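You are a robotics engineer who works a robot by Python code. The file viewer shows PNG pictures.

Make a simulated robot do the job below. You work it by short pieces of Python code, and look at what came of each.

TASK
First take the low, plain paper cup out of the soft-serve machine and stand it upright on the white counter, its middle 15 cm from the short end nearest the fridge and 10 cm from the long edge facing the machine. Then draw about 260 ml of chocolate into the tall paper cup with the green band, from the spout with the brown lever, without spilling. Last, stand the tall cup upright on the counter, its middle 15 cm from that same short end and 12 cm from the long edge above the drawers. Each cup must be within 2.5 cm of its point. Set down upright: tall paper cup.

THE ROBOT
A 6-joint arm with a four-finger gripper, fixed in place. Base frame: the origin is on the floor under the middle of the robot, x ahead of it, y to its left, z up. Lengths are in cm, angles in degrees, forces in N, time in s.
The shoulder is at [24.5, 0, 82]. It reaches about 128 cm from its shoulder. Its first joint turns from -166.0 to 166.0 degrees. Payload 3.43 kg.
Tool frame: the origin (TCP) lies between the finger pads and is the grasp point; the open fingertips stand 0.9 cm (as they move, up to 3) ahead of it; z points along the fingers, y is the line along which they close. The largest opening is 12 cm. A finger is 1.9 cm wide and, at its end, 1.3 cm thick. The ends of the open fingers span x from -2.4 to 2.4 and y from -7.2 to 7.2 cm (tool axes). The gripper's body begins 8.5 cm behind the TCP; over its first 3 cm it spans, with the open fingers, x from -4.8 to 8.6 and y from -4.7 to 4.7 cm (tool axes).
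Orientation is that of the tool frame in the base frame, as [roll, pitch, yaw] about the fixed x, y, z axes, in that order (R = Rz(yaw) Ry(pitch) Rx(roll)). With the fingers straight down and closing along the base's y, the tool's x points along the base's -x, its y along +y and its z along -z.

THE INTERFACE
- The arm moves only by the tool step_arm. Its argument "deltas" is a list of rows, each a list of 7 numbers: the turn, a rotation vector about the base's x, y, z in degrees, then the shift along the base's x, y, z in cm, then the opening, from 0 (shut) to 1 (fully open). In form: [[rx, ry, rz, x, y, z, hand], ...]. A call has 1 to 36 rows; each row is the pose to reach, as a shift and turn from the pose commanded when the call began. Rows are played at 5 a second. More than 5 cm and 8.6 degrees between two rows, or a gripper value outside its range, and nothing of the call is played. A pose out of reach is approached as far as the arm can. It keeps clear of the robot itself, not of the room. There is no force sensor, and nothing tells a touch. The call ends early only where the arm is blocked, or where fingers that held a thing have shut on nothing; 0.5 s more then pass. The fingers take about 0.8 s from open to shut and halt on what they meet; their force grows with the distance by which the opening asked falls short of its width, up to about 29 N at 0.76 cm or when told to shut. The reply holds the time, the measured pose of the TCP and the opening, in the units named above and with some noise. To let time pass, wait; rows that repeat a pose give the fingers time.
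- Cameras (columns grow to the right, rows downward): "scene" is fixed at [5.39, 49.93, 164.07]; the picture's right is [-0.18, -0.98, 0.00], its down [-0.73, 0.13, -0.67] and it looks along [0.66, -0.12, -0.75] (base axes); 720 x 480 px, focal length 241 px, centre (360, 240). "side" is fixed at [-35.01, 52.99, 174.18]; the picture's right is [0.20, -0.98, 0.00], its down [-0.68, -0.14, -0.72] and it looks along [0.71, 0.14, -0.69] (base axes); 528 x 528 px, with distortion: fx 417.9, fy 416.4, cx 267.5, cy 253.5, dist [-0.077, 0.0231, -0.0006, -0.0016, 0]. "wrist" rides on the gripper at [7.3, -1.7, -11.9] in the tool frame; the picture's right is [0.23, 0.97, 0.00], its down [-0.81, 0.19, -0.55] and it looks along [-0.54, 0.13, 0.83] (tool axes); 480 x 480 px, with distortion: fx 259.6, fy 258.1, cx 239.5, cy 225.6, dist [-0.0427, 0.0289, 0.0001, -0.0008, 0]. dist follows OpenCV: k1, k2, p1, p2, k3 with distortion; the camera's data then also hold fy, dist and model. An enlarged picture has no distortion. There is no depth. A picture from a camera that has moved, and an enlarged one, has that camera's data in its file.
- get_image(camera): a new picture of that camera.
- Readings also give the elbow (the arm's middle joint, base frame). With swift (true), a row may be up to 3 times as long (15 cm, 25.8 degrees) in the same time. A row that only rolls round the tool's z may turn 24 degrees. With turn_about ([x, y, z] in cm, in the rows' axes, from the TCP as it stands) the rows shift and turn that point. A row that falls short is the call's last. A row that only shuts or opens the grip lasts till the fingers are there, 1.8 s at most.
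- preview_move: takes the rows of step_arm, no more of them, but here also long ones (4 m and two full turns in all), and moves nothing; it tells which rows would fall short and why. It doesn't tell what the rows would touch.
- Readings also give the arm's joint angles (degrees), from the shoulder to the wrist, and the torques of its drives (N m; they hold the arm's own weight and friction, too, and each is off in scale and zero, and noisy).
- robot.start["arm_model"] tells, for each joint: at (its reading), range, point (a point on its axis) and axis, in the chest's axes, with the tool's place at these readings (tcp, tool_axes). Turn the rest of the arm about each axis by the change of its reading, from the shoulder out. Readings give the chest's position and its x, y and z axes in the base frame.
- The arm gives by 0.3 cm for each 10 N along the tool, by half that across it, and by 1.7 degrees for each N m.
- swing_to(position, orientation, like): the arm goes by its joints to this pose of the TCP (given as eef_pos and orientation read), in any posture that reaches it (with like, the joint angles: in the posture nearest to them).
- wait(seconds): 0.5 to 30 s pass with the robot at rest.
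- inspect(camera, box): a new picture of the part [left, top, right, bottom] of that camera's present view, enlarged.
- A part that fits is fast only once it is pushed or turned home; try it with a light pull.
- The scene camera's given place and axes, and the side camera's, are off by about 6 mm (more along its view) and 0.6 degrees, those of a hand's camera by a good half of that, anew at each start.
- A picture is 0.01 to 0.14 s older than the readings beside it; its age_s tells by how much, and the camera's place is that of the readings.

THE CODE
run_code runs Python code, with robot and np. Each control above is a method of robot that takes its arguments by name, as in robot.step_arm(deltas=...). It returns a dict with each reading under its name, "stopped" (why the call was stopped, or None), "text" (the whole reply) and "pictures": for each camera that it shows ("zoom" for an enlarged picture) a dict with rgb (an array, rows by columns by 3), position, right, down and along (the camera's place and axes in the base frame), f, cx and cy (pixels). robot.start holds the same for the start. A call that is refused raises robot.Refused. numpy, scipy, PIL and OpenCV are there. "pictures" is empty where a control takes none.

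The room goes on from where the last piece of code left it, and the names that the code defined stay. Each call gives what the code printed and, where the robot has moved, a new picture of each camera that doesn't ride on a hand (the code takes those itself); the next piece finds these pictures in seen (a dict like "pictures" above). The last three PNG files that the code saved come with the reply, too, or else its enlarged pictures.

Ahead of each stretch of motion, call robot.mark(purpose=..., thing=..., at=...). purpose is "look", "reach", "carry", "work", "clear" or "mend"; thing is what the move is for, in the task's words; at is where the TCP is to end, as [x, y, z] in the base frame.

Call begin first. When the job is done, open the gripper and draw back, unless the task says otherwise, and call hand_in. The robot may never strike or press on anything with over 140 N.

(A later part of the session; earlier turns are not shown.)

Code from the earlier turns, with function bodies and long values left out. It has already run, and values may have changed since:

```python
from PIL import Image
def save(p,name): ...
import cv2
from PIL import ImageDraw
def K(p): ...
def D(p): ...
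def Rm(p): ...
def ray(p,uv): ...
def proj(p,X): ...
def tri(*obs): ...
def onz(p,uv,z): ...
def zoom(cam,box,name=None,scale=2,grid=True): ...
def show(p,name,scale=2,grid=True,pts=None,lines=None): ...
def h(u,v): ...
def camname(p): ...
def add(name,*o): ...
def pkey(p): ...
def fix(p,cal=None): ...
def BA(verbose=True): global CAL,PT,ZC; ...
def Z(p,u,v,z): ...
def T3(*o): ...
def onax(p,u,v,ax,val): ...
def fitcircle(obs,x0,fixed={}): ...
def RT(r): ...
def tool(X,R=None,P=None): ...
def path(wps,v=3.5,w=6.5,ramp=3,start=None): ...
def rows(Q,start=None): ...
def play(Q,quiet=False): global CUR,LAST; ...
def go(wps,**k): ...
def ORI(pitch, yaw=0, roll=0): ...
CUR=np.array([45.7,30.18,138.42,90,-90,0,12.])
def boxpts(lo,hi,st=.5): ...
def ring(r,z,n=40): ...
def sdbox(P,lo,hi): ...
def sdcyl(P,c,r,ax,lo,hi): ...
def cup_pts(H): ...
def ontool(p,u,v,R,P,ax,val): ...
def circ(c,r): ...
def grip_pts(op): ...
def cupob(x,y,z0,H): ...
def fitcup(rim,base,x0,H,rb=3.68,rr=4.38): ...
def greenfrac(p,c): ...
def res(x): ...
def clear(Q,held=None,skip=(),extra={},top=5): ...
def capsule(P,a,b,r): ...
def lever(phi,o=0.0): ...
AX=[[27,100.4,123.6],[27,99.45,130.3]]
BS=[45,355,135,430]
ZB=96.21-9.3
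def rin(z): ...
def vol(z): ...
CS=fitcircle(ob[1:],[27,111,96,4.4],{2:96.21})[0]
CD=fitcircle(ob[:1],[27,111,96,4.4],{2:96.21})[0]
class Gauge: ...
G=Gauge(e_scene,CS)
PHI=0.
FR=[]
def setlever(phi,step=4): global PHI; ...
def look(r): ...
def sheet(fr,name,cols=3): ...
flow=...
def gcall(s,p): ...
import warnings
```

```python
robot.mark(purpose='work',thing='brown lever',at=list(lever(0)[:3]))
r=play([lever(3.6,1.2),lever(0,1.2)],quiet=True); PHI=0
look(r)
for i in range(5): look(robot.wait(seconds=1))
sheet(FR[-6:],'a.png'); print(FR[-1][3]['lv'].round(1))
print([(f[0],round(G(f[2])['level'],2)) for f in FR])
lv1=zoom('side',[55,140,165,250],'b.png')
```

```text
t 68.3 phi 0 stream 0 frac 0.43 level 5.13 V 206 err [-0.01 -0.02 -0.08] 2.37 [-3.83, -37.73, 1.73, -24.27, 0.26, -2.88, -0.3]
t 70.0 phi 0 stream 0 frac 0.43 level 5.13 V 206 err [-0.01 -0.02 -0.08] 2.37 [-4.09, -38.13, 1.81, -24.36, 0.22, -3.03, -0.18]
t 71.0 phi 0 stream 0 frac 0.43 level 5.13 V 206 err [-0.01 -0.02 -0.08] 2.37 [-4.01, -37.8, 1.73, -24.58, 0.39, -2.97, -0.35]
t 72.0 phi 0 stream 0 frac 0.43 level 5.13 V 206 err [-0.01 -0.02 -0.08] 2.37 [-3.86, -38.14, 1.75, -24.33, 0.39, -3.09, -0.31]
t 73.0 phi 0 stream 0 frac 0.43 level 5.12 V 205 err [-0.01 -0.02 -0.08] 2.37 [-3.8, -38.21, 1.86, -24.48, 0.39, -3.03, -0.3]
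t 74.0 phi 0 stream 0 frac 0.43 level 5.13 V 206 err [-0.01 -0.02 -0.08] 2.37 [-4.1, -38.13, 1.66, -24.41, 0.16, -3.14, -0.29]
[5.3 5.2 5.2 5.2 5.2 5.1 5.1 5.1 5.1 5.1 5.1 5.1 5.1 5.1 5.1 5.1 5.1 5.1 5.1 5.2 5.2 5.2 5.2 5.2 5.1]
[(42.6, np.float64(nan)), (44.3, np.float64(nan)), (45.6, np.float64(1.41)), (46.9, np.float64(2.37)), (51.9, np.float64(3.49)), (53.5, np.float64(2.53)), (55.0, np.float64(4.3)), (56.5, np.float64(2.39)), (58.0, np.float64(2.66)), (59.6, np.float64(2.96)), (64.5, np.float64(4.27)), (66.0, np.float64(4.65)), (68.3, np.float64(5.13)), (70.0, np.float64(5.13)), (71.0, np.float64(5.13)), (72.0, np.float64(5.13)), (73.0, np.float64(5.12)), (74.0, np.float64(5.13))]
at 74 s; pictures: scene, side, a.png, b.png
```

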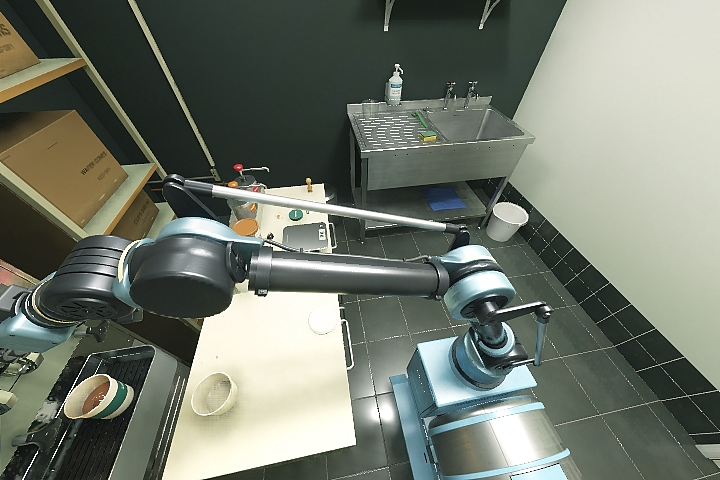

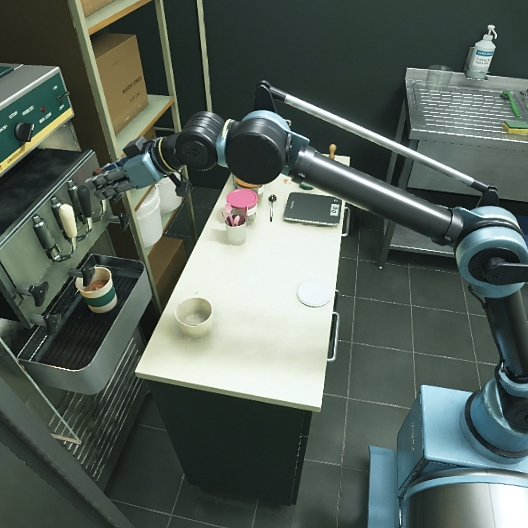

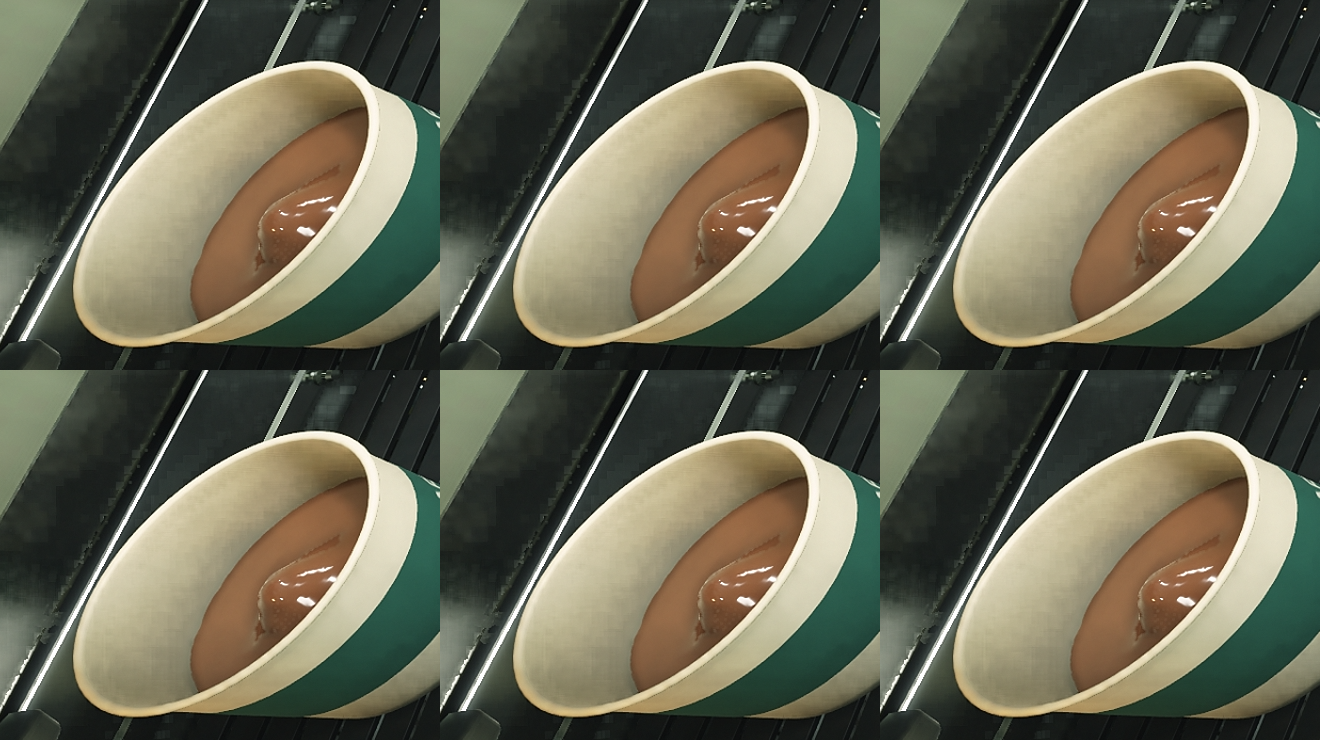

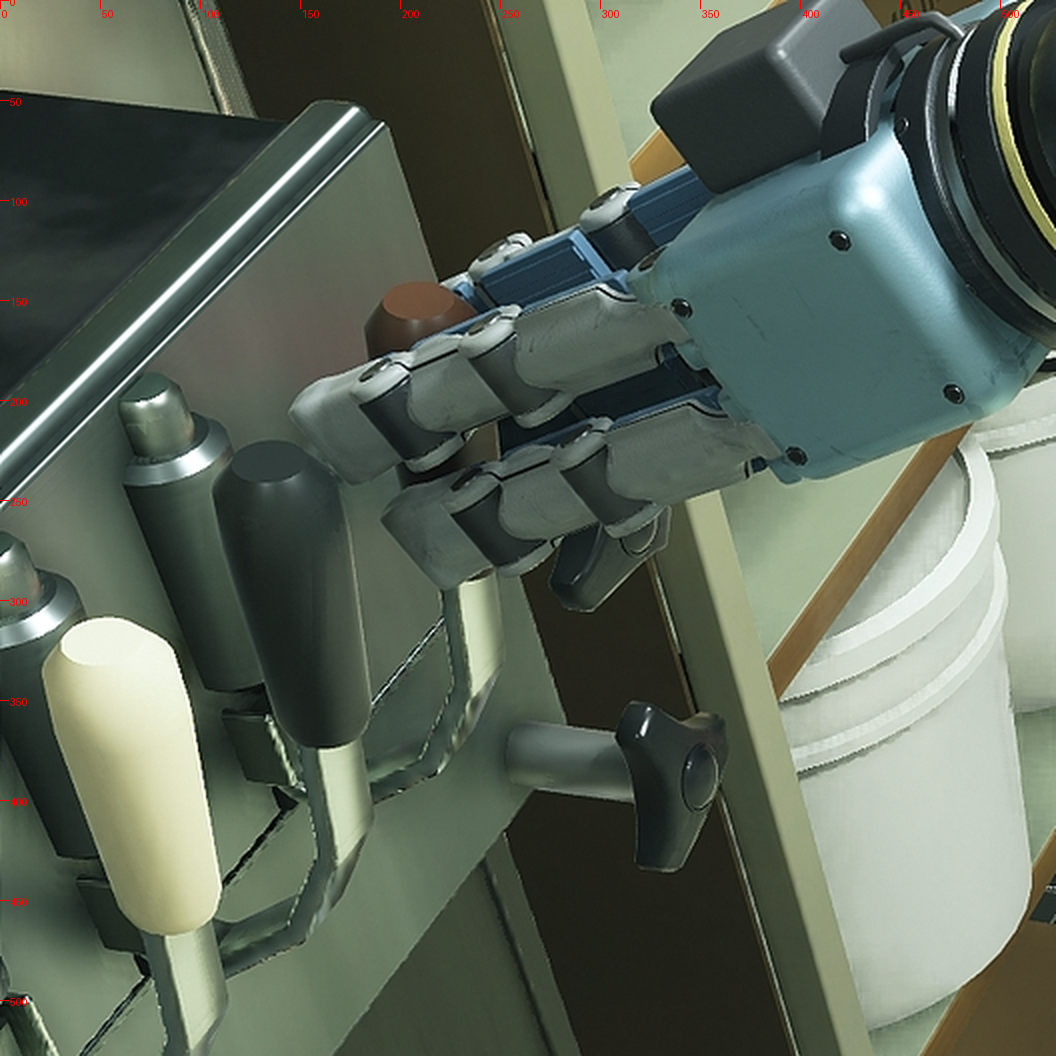

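```python
for f in FR[5:13]: print(f[0],G(f[2])['lv'].round(1))
def cc(c,z,r=None): return circ([c[0],c[1],ZB+z],rin(z) if r is None else r)
f1=zoom('scene',[60,368,120,422]); show(fix(f1),'a.png',lines=[cc(CS,5.13)],pts=[[CS[0],CS[1],ZB+z] for z in (5.13,6.13,7.13)])
f2=zoom('side',[70,256,122,308]); show(fix(f2),'b.png',lines=[cc(CD,5.13)],pts=[[CD[0],CD[1],ZB+z] for z in (5.13,6.13,7.13)])
show(fix(FR[10][2]),'c.png',lines=[cc(CS,4.27)],pts=[[CS[0],CS[1],ZB+z] for z in (4.27,5.27,6.27,7.27,8.27)])
```

```text
53.5 [nan nan nan nan nan nan nan nan nan 3.2 3.8 4.2 8.7 3.6 3.5 3.2 2.5 nan nan nan nan nan nan nan nan]
55.0 [nan nan nan nan nan nan nan nan nan 4.3 4.3 4.1 8.8 6.4 4.  4.  4.3 4.3 nan nan nan nan nan nan nan]
56.5 [nan nan nan nan nan nan nan nan 1.5 1.7 2.8 3.3 8.8 4.1 3.6 3.3 3.3 nan nan nan nan nan nan nan nan]
58.0 [nan nan nan nan nan nan 2.  3.1 3.1 3.5 3.7 4.1 8.8 4.4 4.5 2.4 nan nan nan 2.7 2.8 nan nan nan nan]
59.6 [nan nan nan nan nan 2.9 2.9 2.9 2.9 2.9 4.3 4.3 8.8 4.5 3.9 2.9 nan 3.  3.1 3.2 3.2 3.2 nan nan nan]
64.5 [nan 4.4 4.4 4.3 4.3 4.3 4.3 4.3 4.3 4.2 4.1 4.3 8.8 5.9 3.9 4.2 4.2 4.3 4.3 4.3 4.3 4.4 4.4 4.4 nan]
66.0 [4.8 4.7 4.7 4.7 4.7 4.7 4.7 4.6 4.6 4.6 4.6 4.7 8.8 7.1 6.1 5.4 4.6 4.6 4.7 4.7 4.7 4.7 4.7 4.7 4.7]
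68.3 [5.3 5.2 5.2 5.2 5.2 5.2 5.1 5.1 5.1 5.1 5.1 5.1 5.1 5.1 5.1 5.1 5.1 5.1 5.1 5.2 5.2 5.2 5.2 5.2 5.1]
at 74 s; pictures: a.png, b.png, c.png
```

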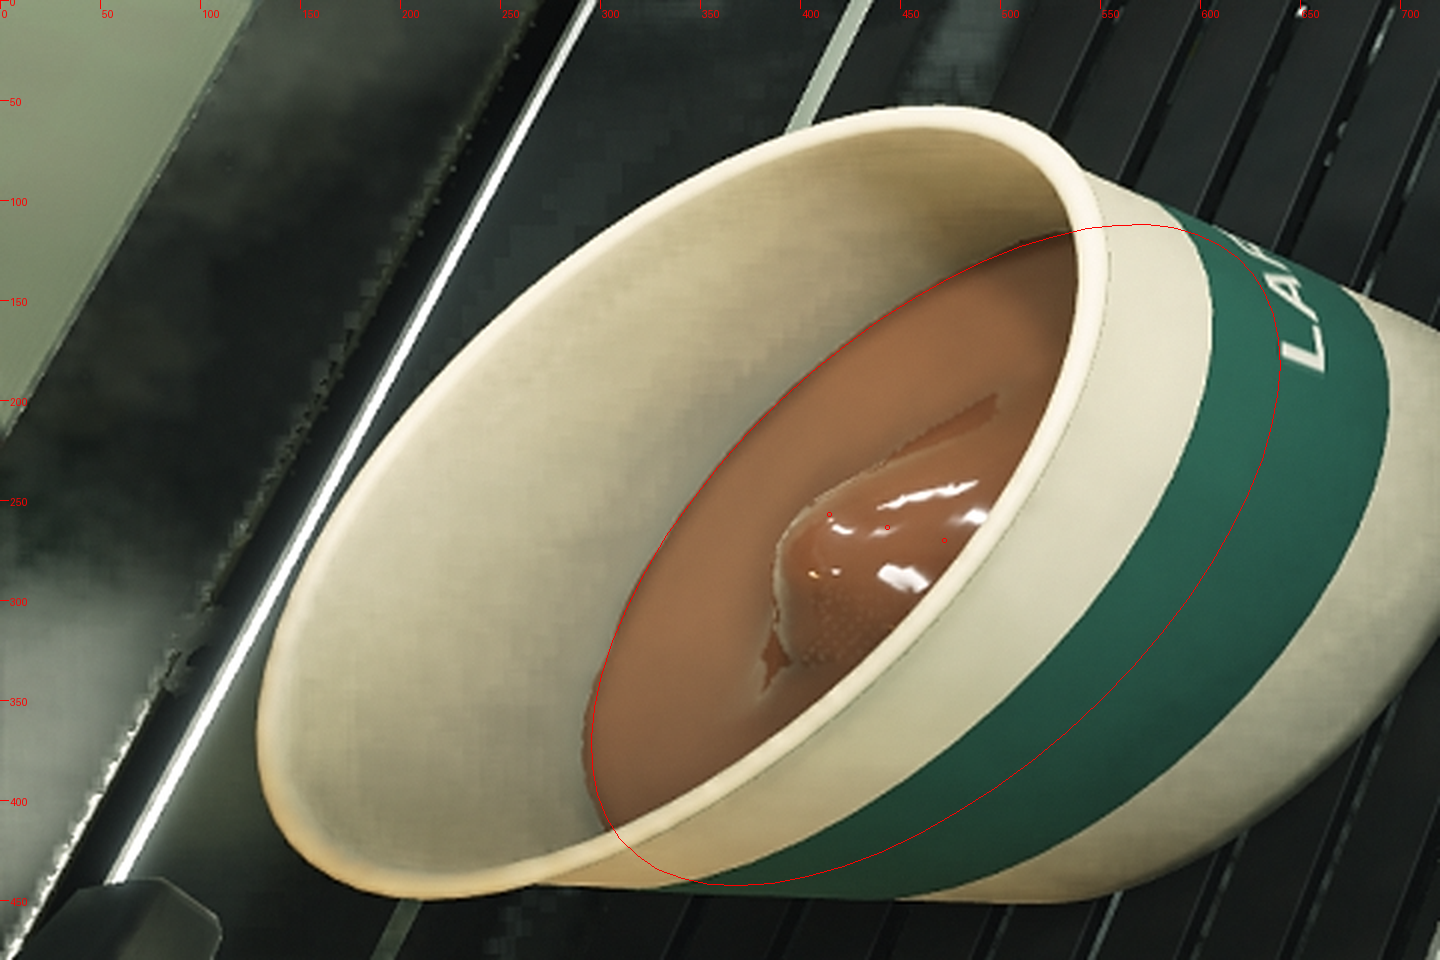

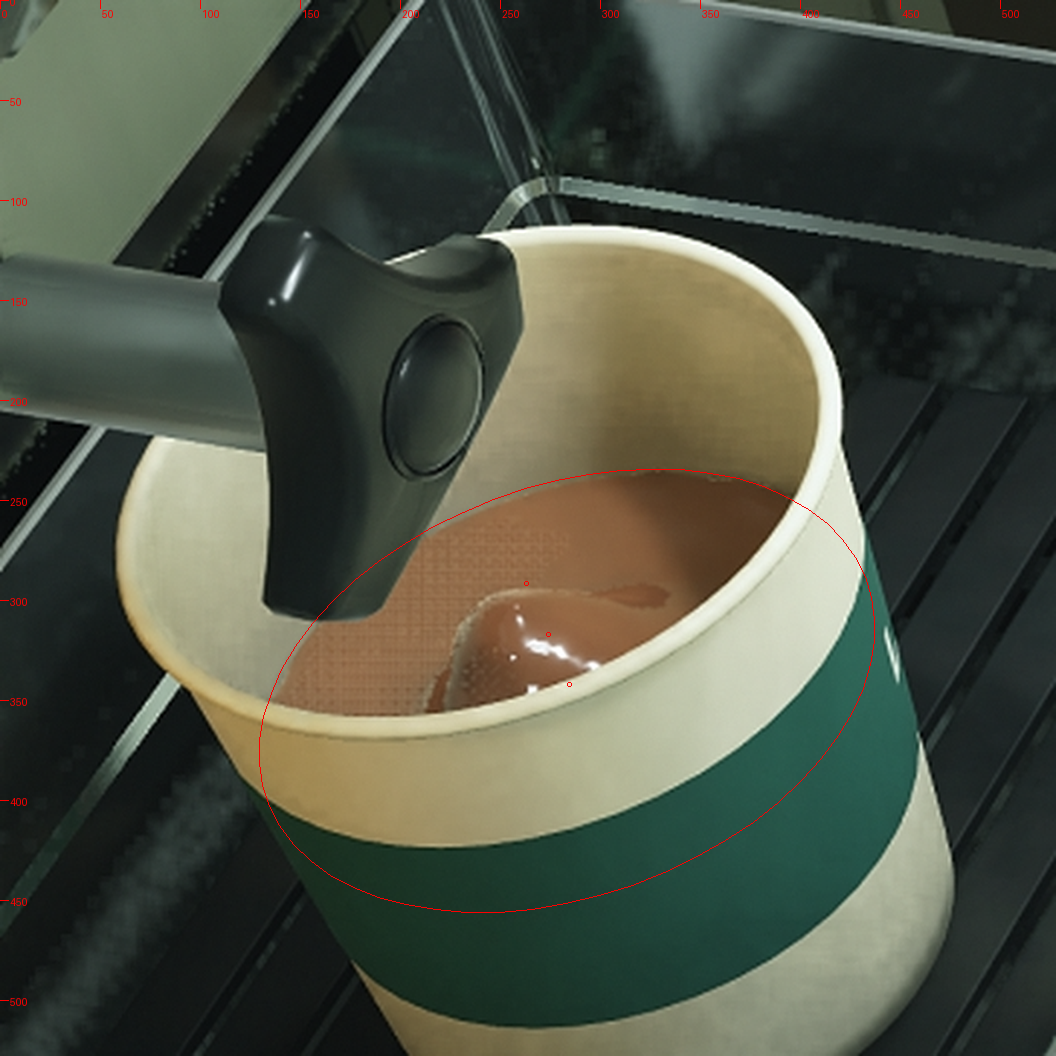

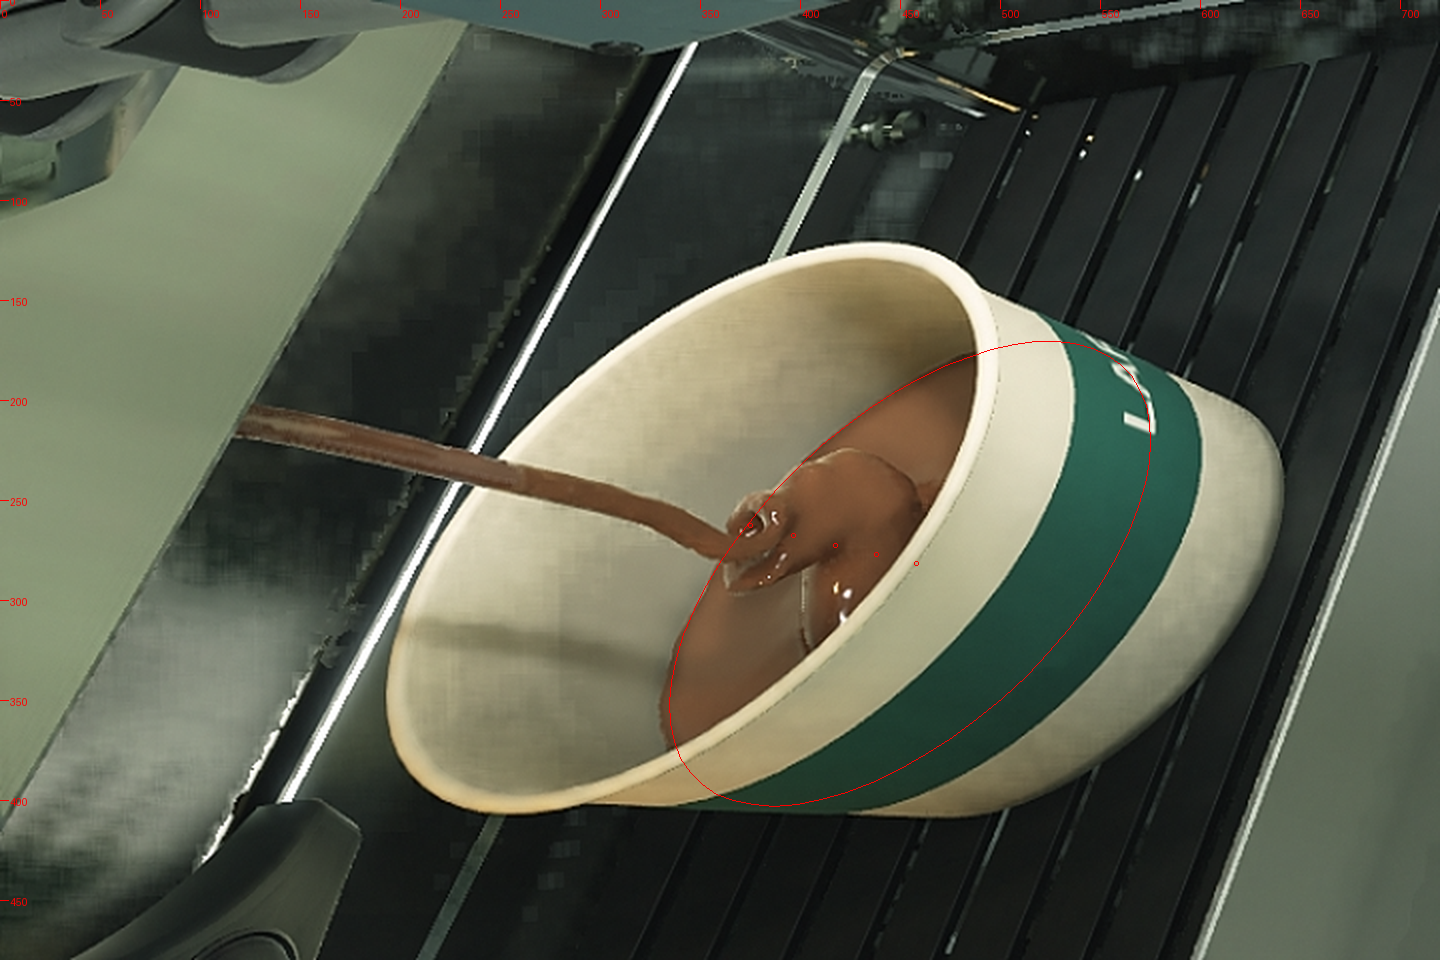

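```python
def tile(f,lvls):
    p=fix(f[2]); im=Image.fromarray(p['rgb']).resize((720*3,480*3),Image.LANCZOS); d=ImageDraw.Draw(im)
    for z in lvls:
        an=G.az0+np.radians(np.arange(-60,61,5))
        for u,v in proj(p,np.c_[CS[0]+rin(z)*np.cos(an),CS[1]+rin(z)*np.sin(an),np.full(len(an),ZB+z)]): d.ellipse([(u+.5)*3-1,(v+.5)*3-1,(u+.5)*3+1,(v+.5)*3+1],fill='cyan')
    for u,v in proj(p,[[CS[0],CS[1],ZB+z] for z in (3,4,5,6,7,8)]): d.ellipse([(u+.5)*3-2,(v+.5)*3-2,(u+.5)*3+2,(v+.5)*3+2],fill='yellow')
    im=im.crop((1000,560,1500,1120)); ImageDraw.Draw(im).text((5,5),str(f[0]),fill='red'); return np.array(im)
T=[tile(f,(1,2,3)) for f in FR[1:13]]
Image.fromarray(np.vstack([np.hstack(T[0:3]),np.hstack(T[3:6])])).save('a.png')
Image.fromarray(np.vstack([np.hstack(T[6:9]),np.hstack(T[9:12])])).save('b.png')
for f in FR[:12]:
    I=cv2.GaussianBlur(f[2]['rgb'],(0,0),.6).astype(float)+1; b=I[...,0]/I[...,1]>1.2
    print(f[0],f[2]['age_s'],[round(b[180:290,u-10:u+10].sum()/20,1) for u in (140,170,200,280,310)])
print(T3((f1,997,397),(f2,662,588)), T3((f1,815,574),(f2,512,657)),T3((f1,803,515),(f2,495,596)))
```

```text
42.6 0.075 [np.float64(9.8), np.float64(10.9), np.float64(10.8), np.float64(4.0), np.float64(6.3)]
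44.3 0.076 [np.float64(7.9), np.float64(12.2), np.float64(12.3), np.float64(10.8), np.float64(10.6)]
45.6 0.078 [np.float64(7.4), np.float64(13.9), np.float64(13.7), np.float64(12.4), np.float64(12.8)]
46.9 0.071 [np.float64(8.2), np.float64(14.2), np.float64(14.1), np.float64(12.5), np.float64(12.6)]
51.9 0.093 [np.float64(6.0), np.float64(14.6), np.float64(14.2), np.float64(13.2), np.float64(13.0)]
53.5 0.044 [np.float64(8.0), np.float64(15.0), np.float64(14.6), np.float64(13.9), np.float64(12.6)]
55.0 0.084 [np.float64(6.5), np.float64(15.0), np.float64(14.6), np.float64(14.3), np.float64(13.8)]
56.5 0.078 [np.float64(9.4), np.float64(13.7), np.float64(14.6), np.float64(13.6), np.float64(13.2)]
58.0 0.091 [np.float64(10.2), np.float64(15.1), np.float64(14.5), np.float64(13.2), np.float64(12.6)]
59.6 0.055 [np.float64(9.8), np.float64(14.6), np.float64(14.4), np.float64(14.0), np.float64(13.2)]
64.5 0.073 [np.float64(8.4), np.float64(14.5), np.float64(14.5), np.float64(14.2), np.float64(13.9)]
66.0 0.057 [np.float64(8.3), np.float64(14.0), np.float64(14.6), np.float64(14.3), np.float64(18.6)]
(array([ 28.8 , 110.62,  92.6 ]), [0.15, 0.15]) (array([ 26.69, 111.41,  93.32]), [0.12, 0.12]) (array([ 27.49, 111.99,  93.41]), [0.02, 0.02])
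at 74 s; pictures: a.png, b.png
```

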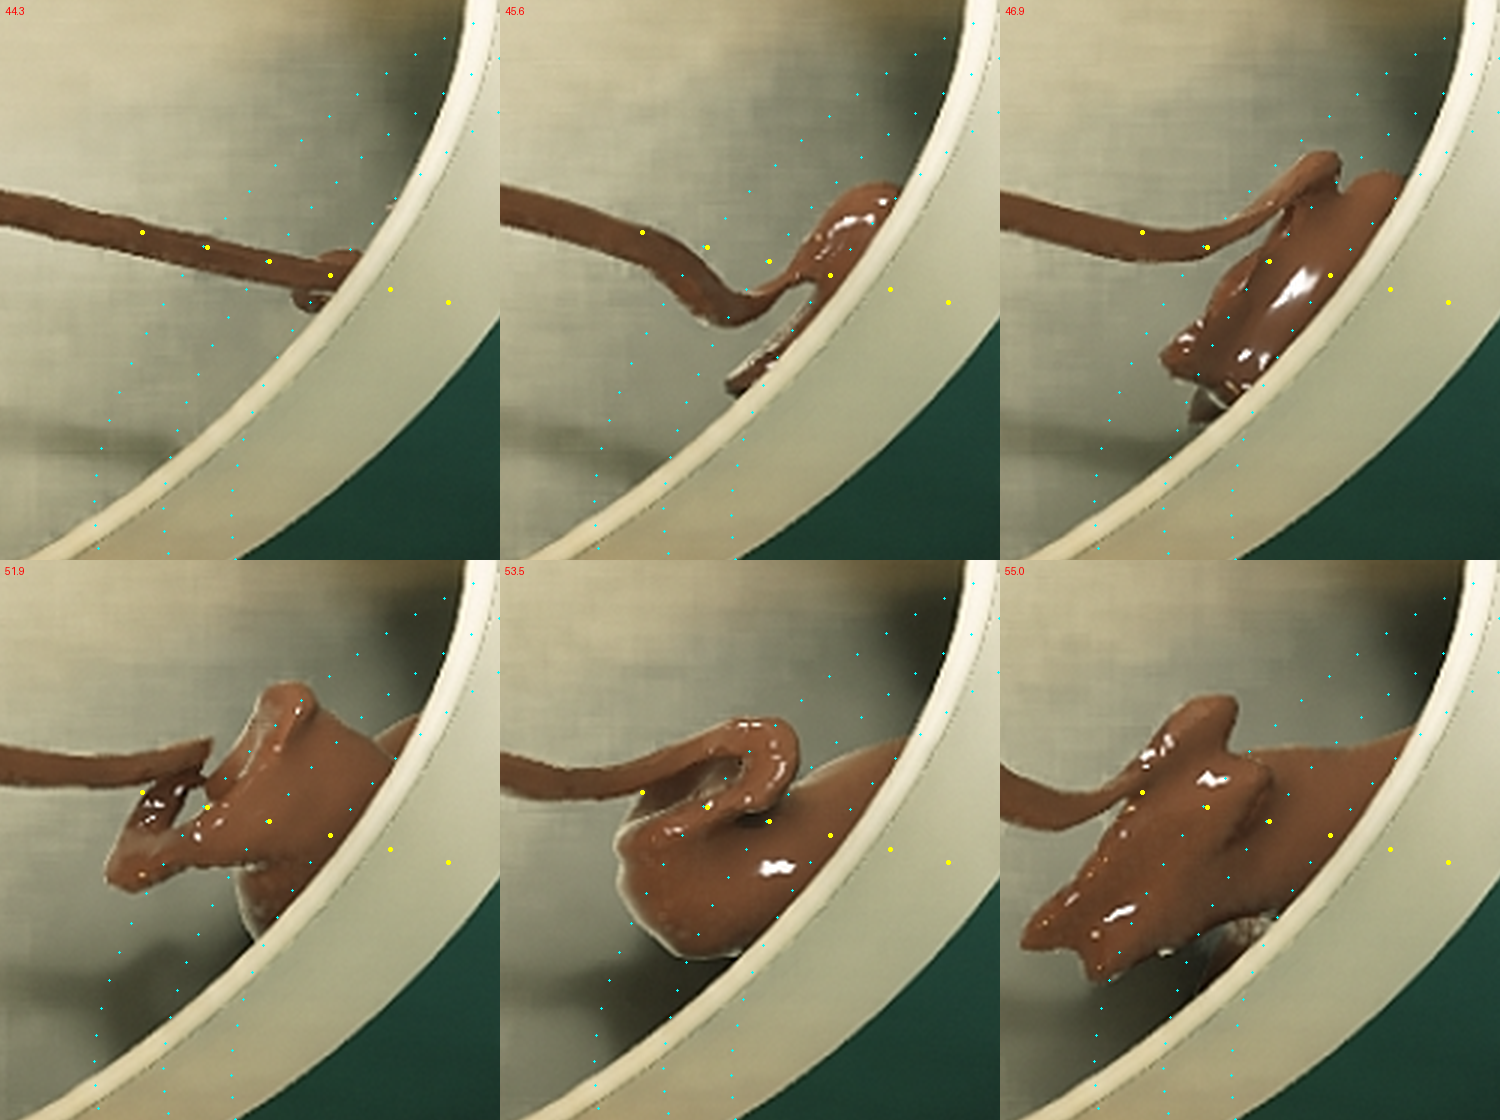

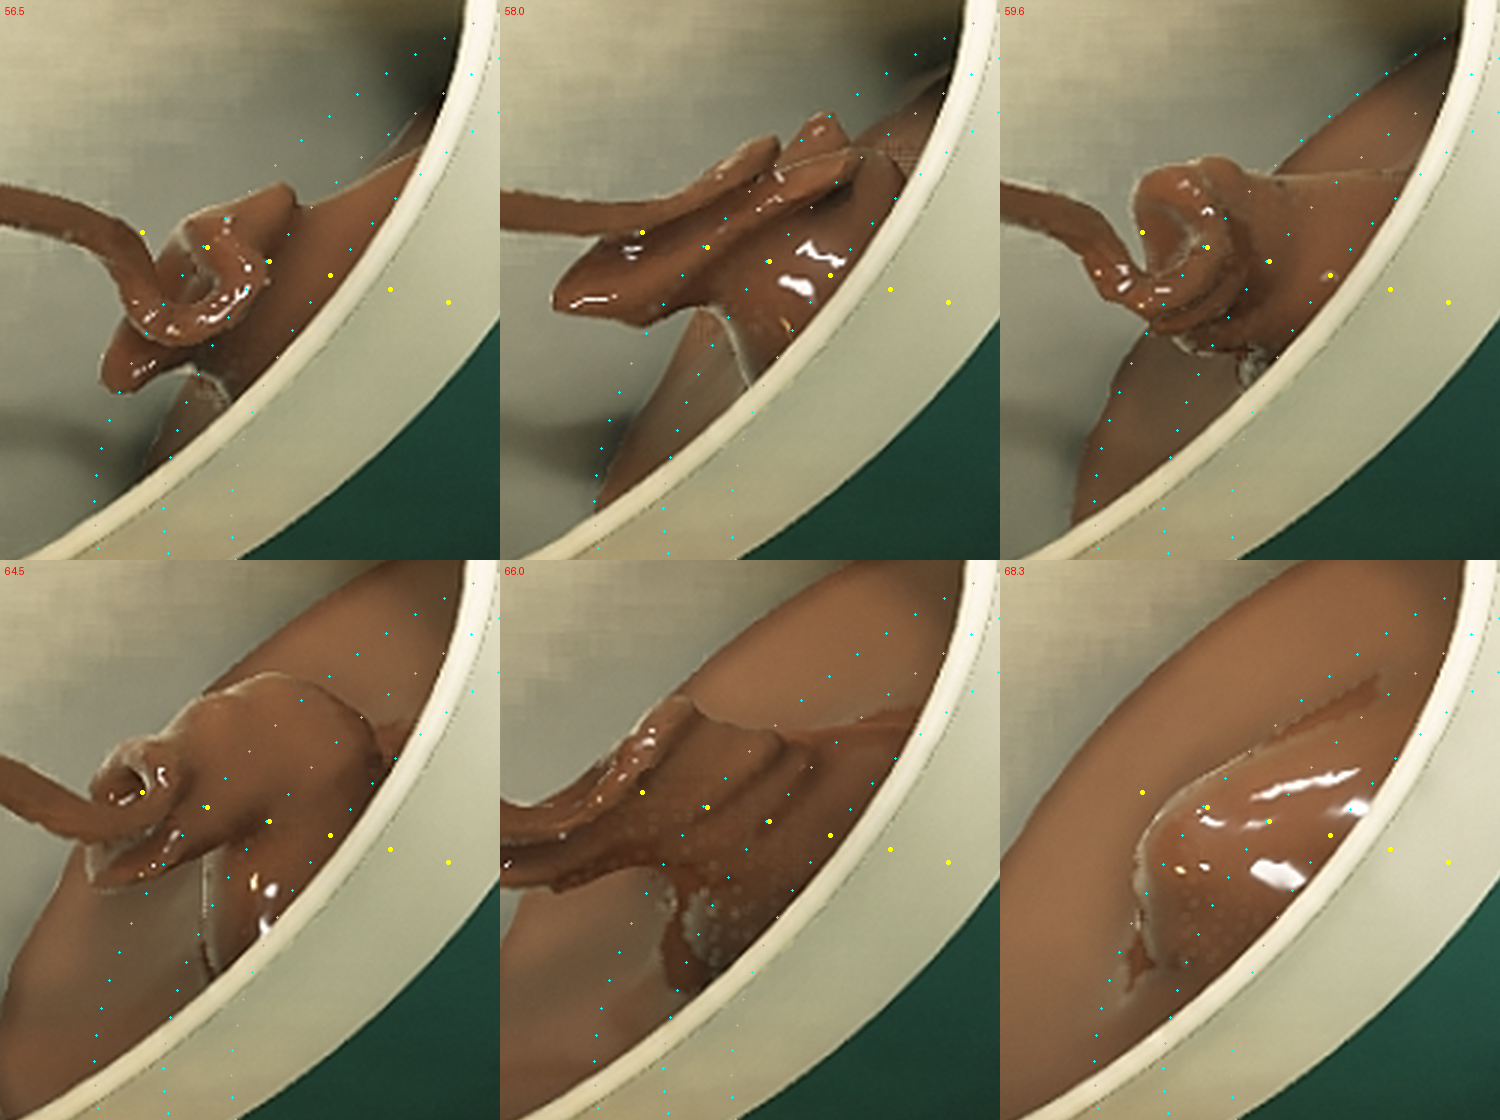

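```python
robot.mark(purpose='work',thing='brown lever',at=list(lever(12)[:3]))
try:
    r=setlever(12,6); ta=r['t']
    r=robot.wait(seconds=1.2); g=look(r)
    rest=ta+3.25-(r['t']+.85)
    if g['level']<5.7 and rest>.25: r=robot.wait(seconds=max(.5,rest)); print(ta,r['t'])
finally:
    robot.mark(purpose='work',thing='brown lever',at=list(lever(0)[:3]))
    r=play([lever(3.6,1.2),lever(0,1.2)],quiet=True); PHI=0
look(r); g=look(r); print(g['lv'].round(2))
L=g['level']
f1=zoom('scene',[60,368,120,422]); show(fix(f1),'a.png',lines=[cc(CS,L)],pts=[[CS[0],CS[1],ZB+L+z] for z in (0,1,2)])
f2=zoom('side',[70,256,122,308]); show(fix(f2),'b.png',lines=[cc(CD,L)],pts=[[CD[0],CD[1],ZB+L+z] for z in (0,1,2)])
sheet(FR[-3:],'c.png')
```

```text
t 76.4 phi 12 stream 0 frac 0.43 level 5.13 V 206 err [0.03 0.09 0.13] 2.37 [-5.51, -35.04, 1.78, -22.43, -0.03, -1.29, -0.48]
74.9 78.1
t 79.4 phi 0 stream 0 frac 0.43 level 5.13 V 206 err [ 0.01 -0.04  0.  ] 2.37 [-6.53, -37.86, 1.88, -22.7, 0.55, -2.25, -0.36]
t 79.4 phi 0 stream 0 frac 0.43 level 5.13 V 206 err [ 0.01 -0.04  0.  ] 2.37 [-6.53, -37.86, 1.88, -22.7, 0.55, -2.25, -0.36]
[5.29 5.21 5.17 5.21 5.17 5.17 5.13 5.13 5.13 5.13 5.13 5.09 5.09 5.09 5.05 5.09 5.13 5.09 5.09 5.17 5.21 5.21 5.21 5.21 5.13]
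at 79 s; pictures: scene, side, a.png, b.png, c.png
```

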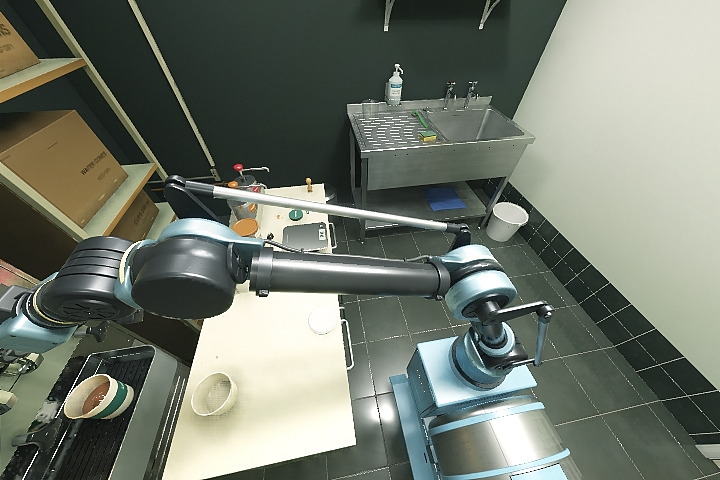

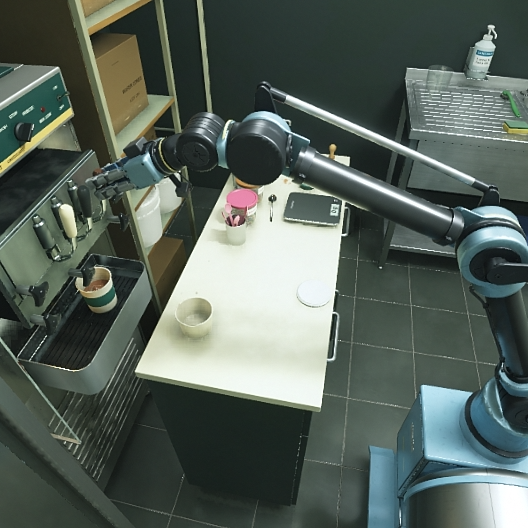

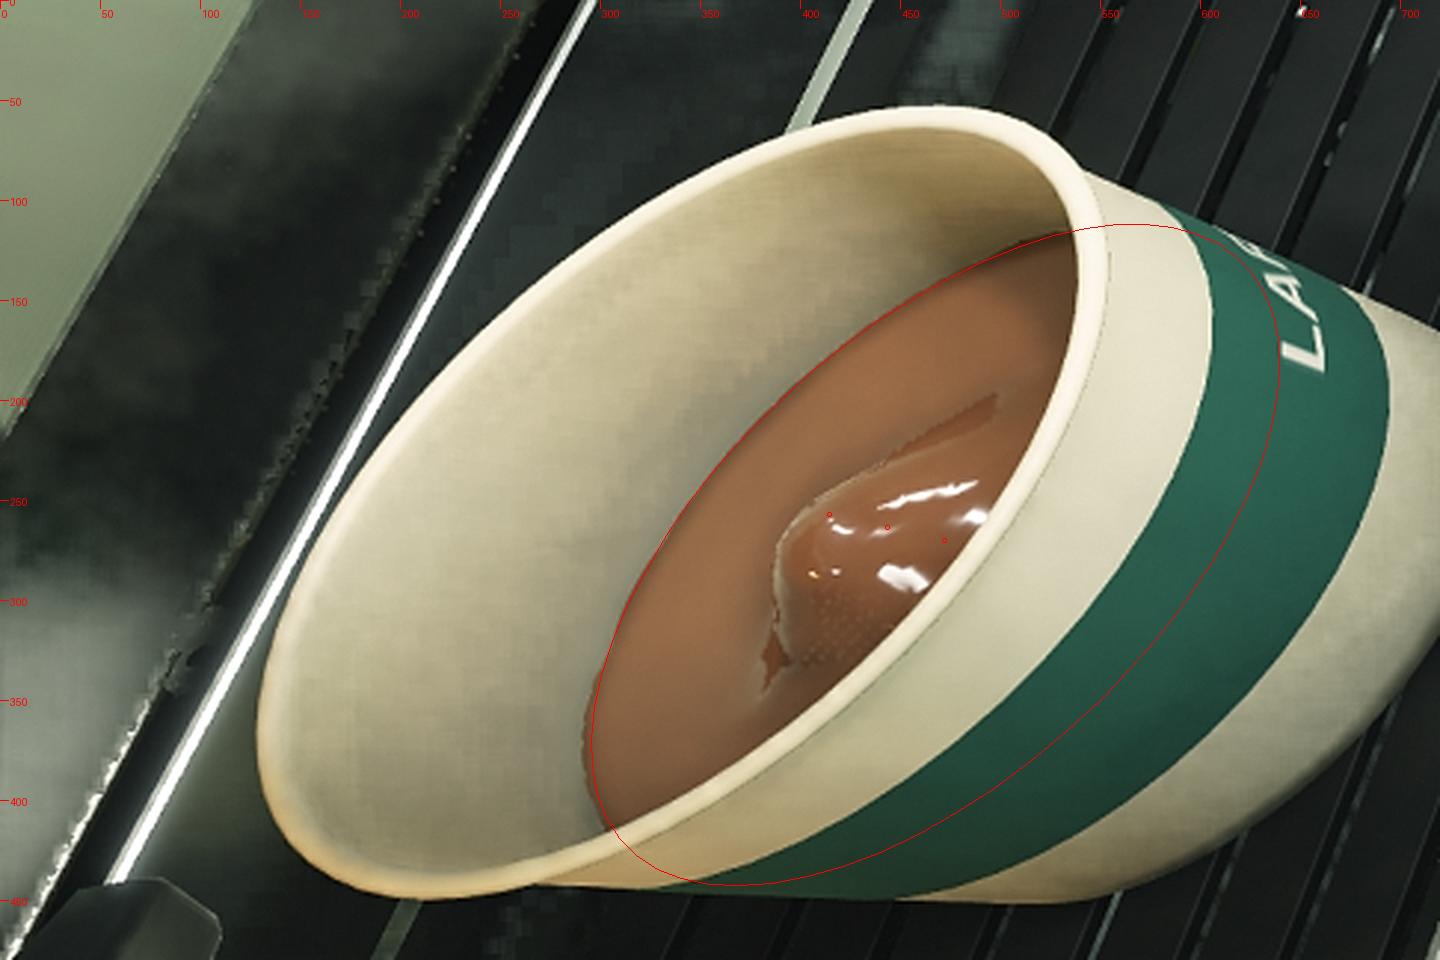

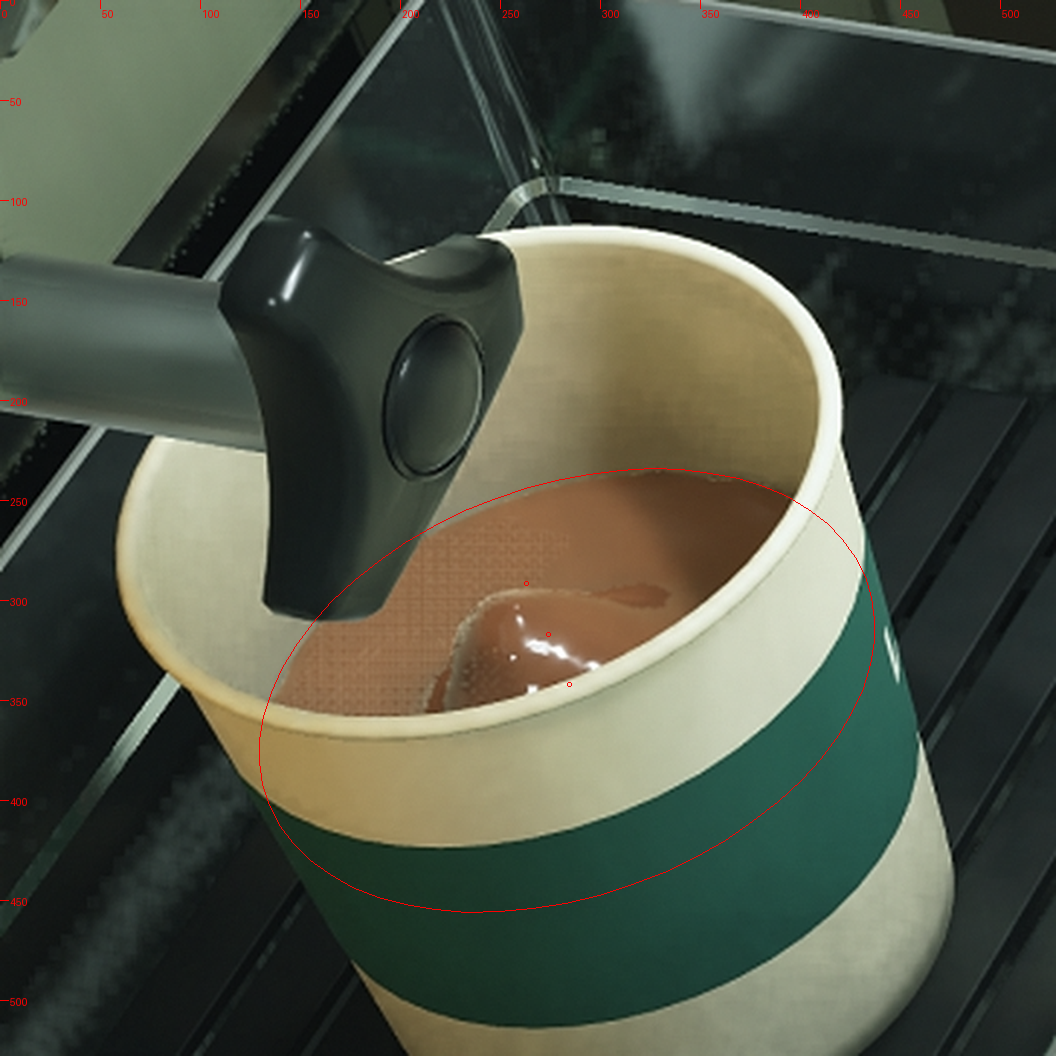

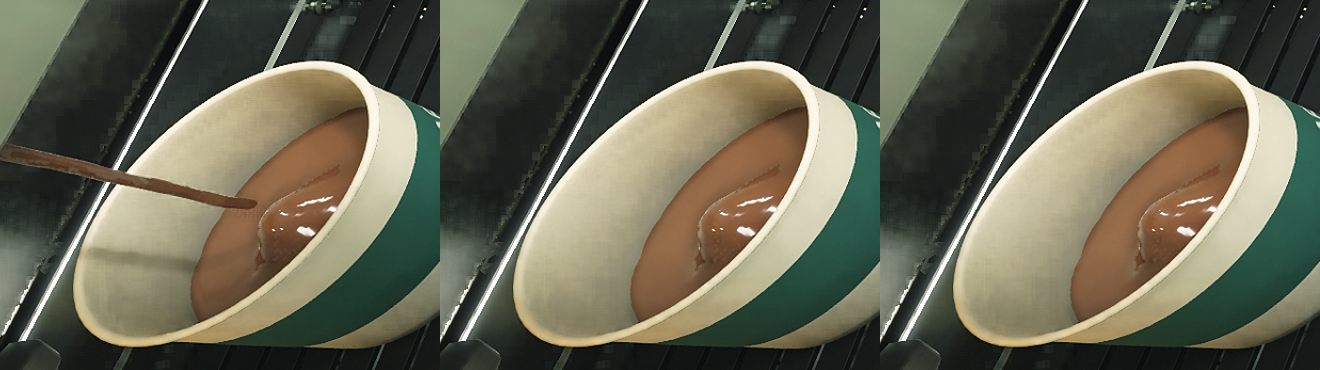

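```python
show(FR[-3][2],'a.png')
A=cv2.GaussianBlur(FR[-4][2]['rgb'],(0,0),1).astype(float); B=cv2.GaussianBlur(FR[-1][2]['rgb'],(0,0),1).astype(float); C0=cv2.GaussianBlur(FR[12][2]['rgb'],(0,0),1).astype(float)
Image.fromarray(np.hstack([np.clip(128+4*(B-A),0,255),np.clip(128+4*(A-C0),0,255)]).astype(np.uint8)).save('b.png')
z=zoom('side',[10,230,180,400],'c.png')
```

```text
at 79 s; pictures: a.png, b.png, c.png
```

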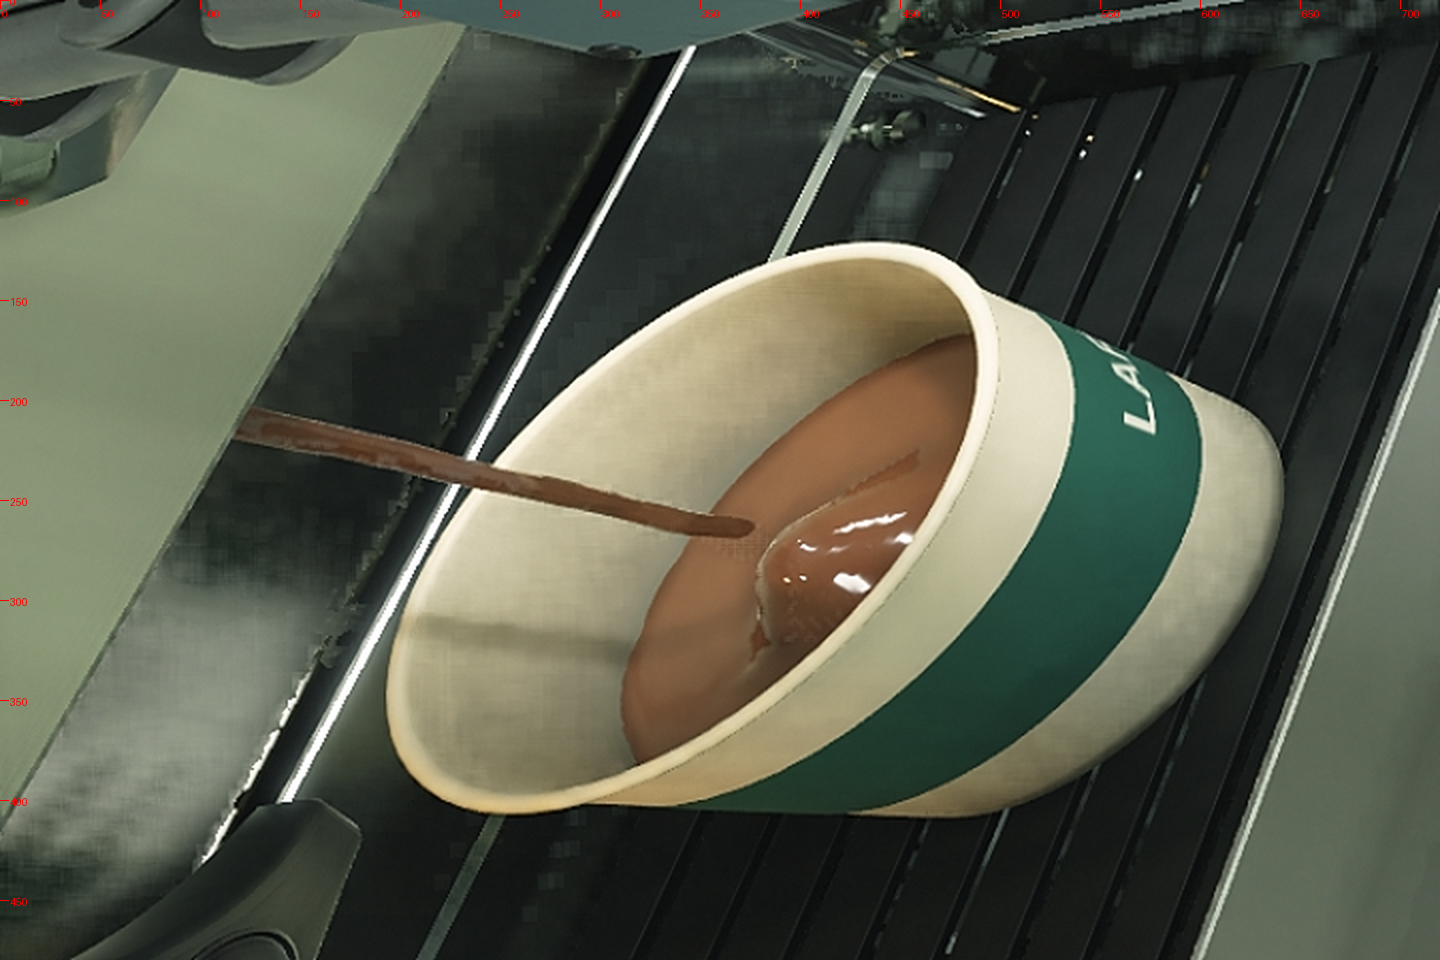

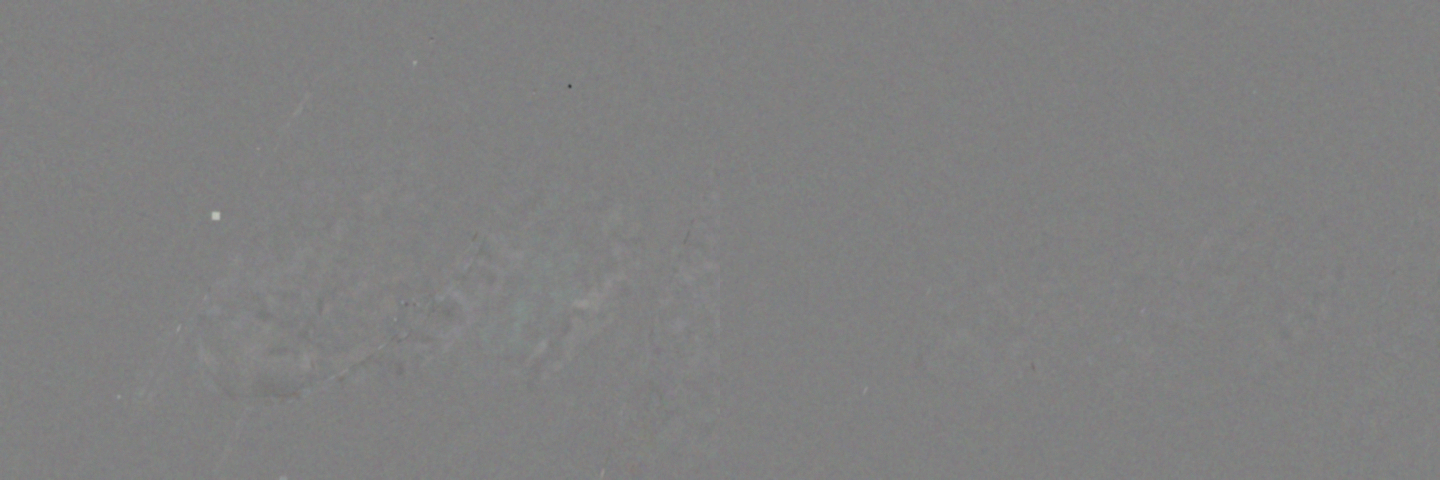

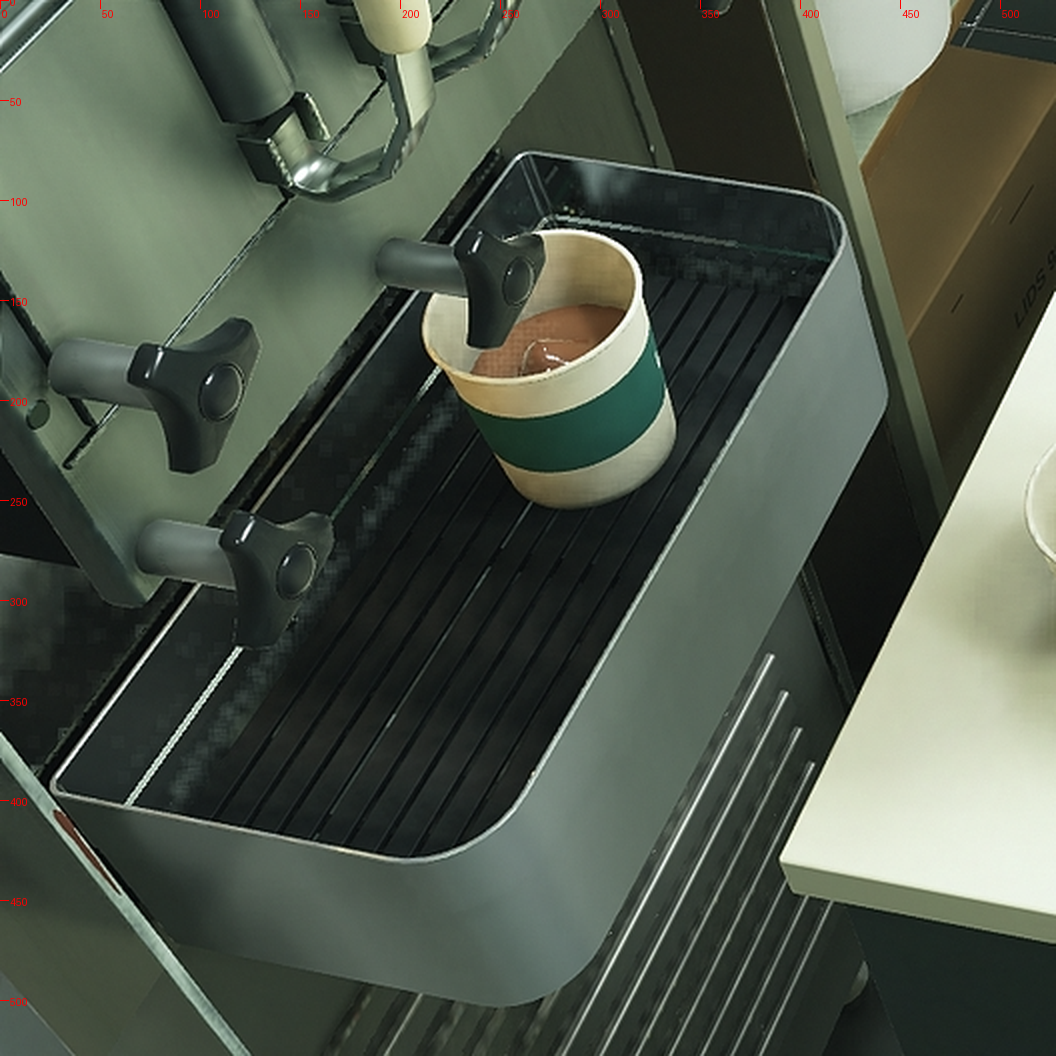

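```python
g=look(robot.wait(seconds=2)); print(g['lv'].round(2))
show(FR[-1][2],'a.png',scale=1.5)
p=robot.get_image(camera='scene')['pictures']['scene']; Image.fromarray(p['rgb'][355:430,45:145]).resize((1000,750),Image.LANCZOS).save('b.png')
w=robot.get_image(camera='wrist')['pictures']['wrist']; show(fix(w),'c.png',lines=[AX])
```

```text
t 81.4 phi 0 stream 0 frac 0.43 level 5.13 V 206 err [ 0.01 -0.04  0.  ] 2.37 [-6.39, -37.6, 1.71, -23.19, 0.43, -2.16, -0.32]
[5.29 5.21 5.17 5.17 5.17 5.13 5.13 5.13 5.13 5.09 5.13 5.09 5.09 5.09 5.05 5.13 5.13 5.09 5.09 5.17 5.21 5.21 5.21 5.21 5.13]
at 81 s; pictures: scene, side, a.png, b.png, c.png
```

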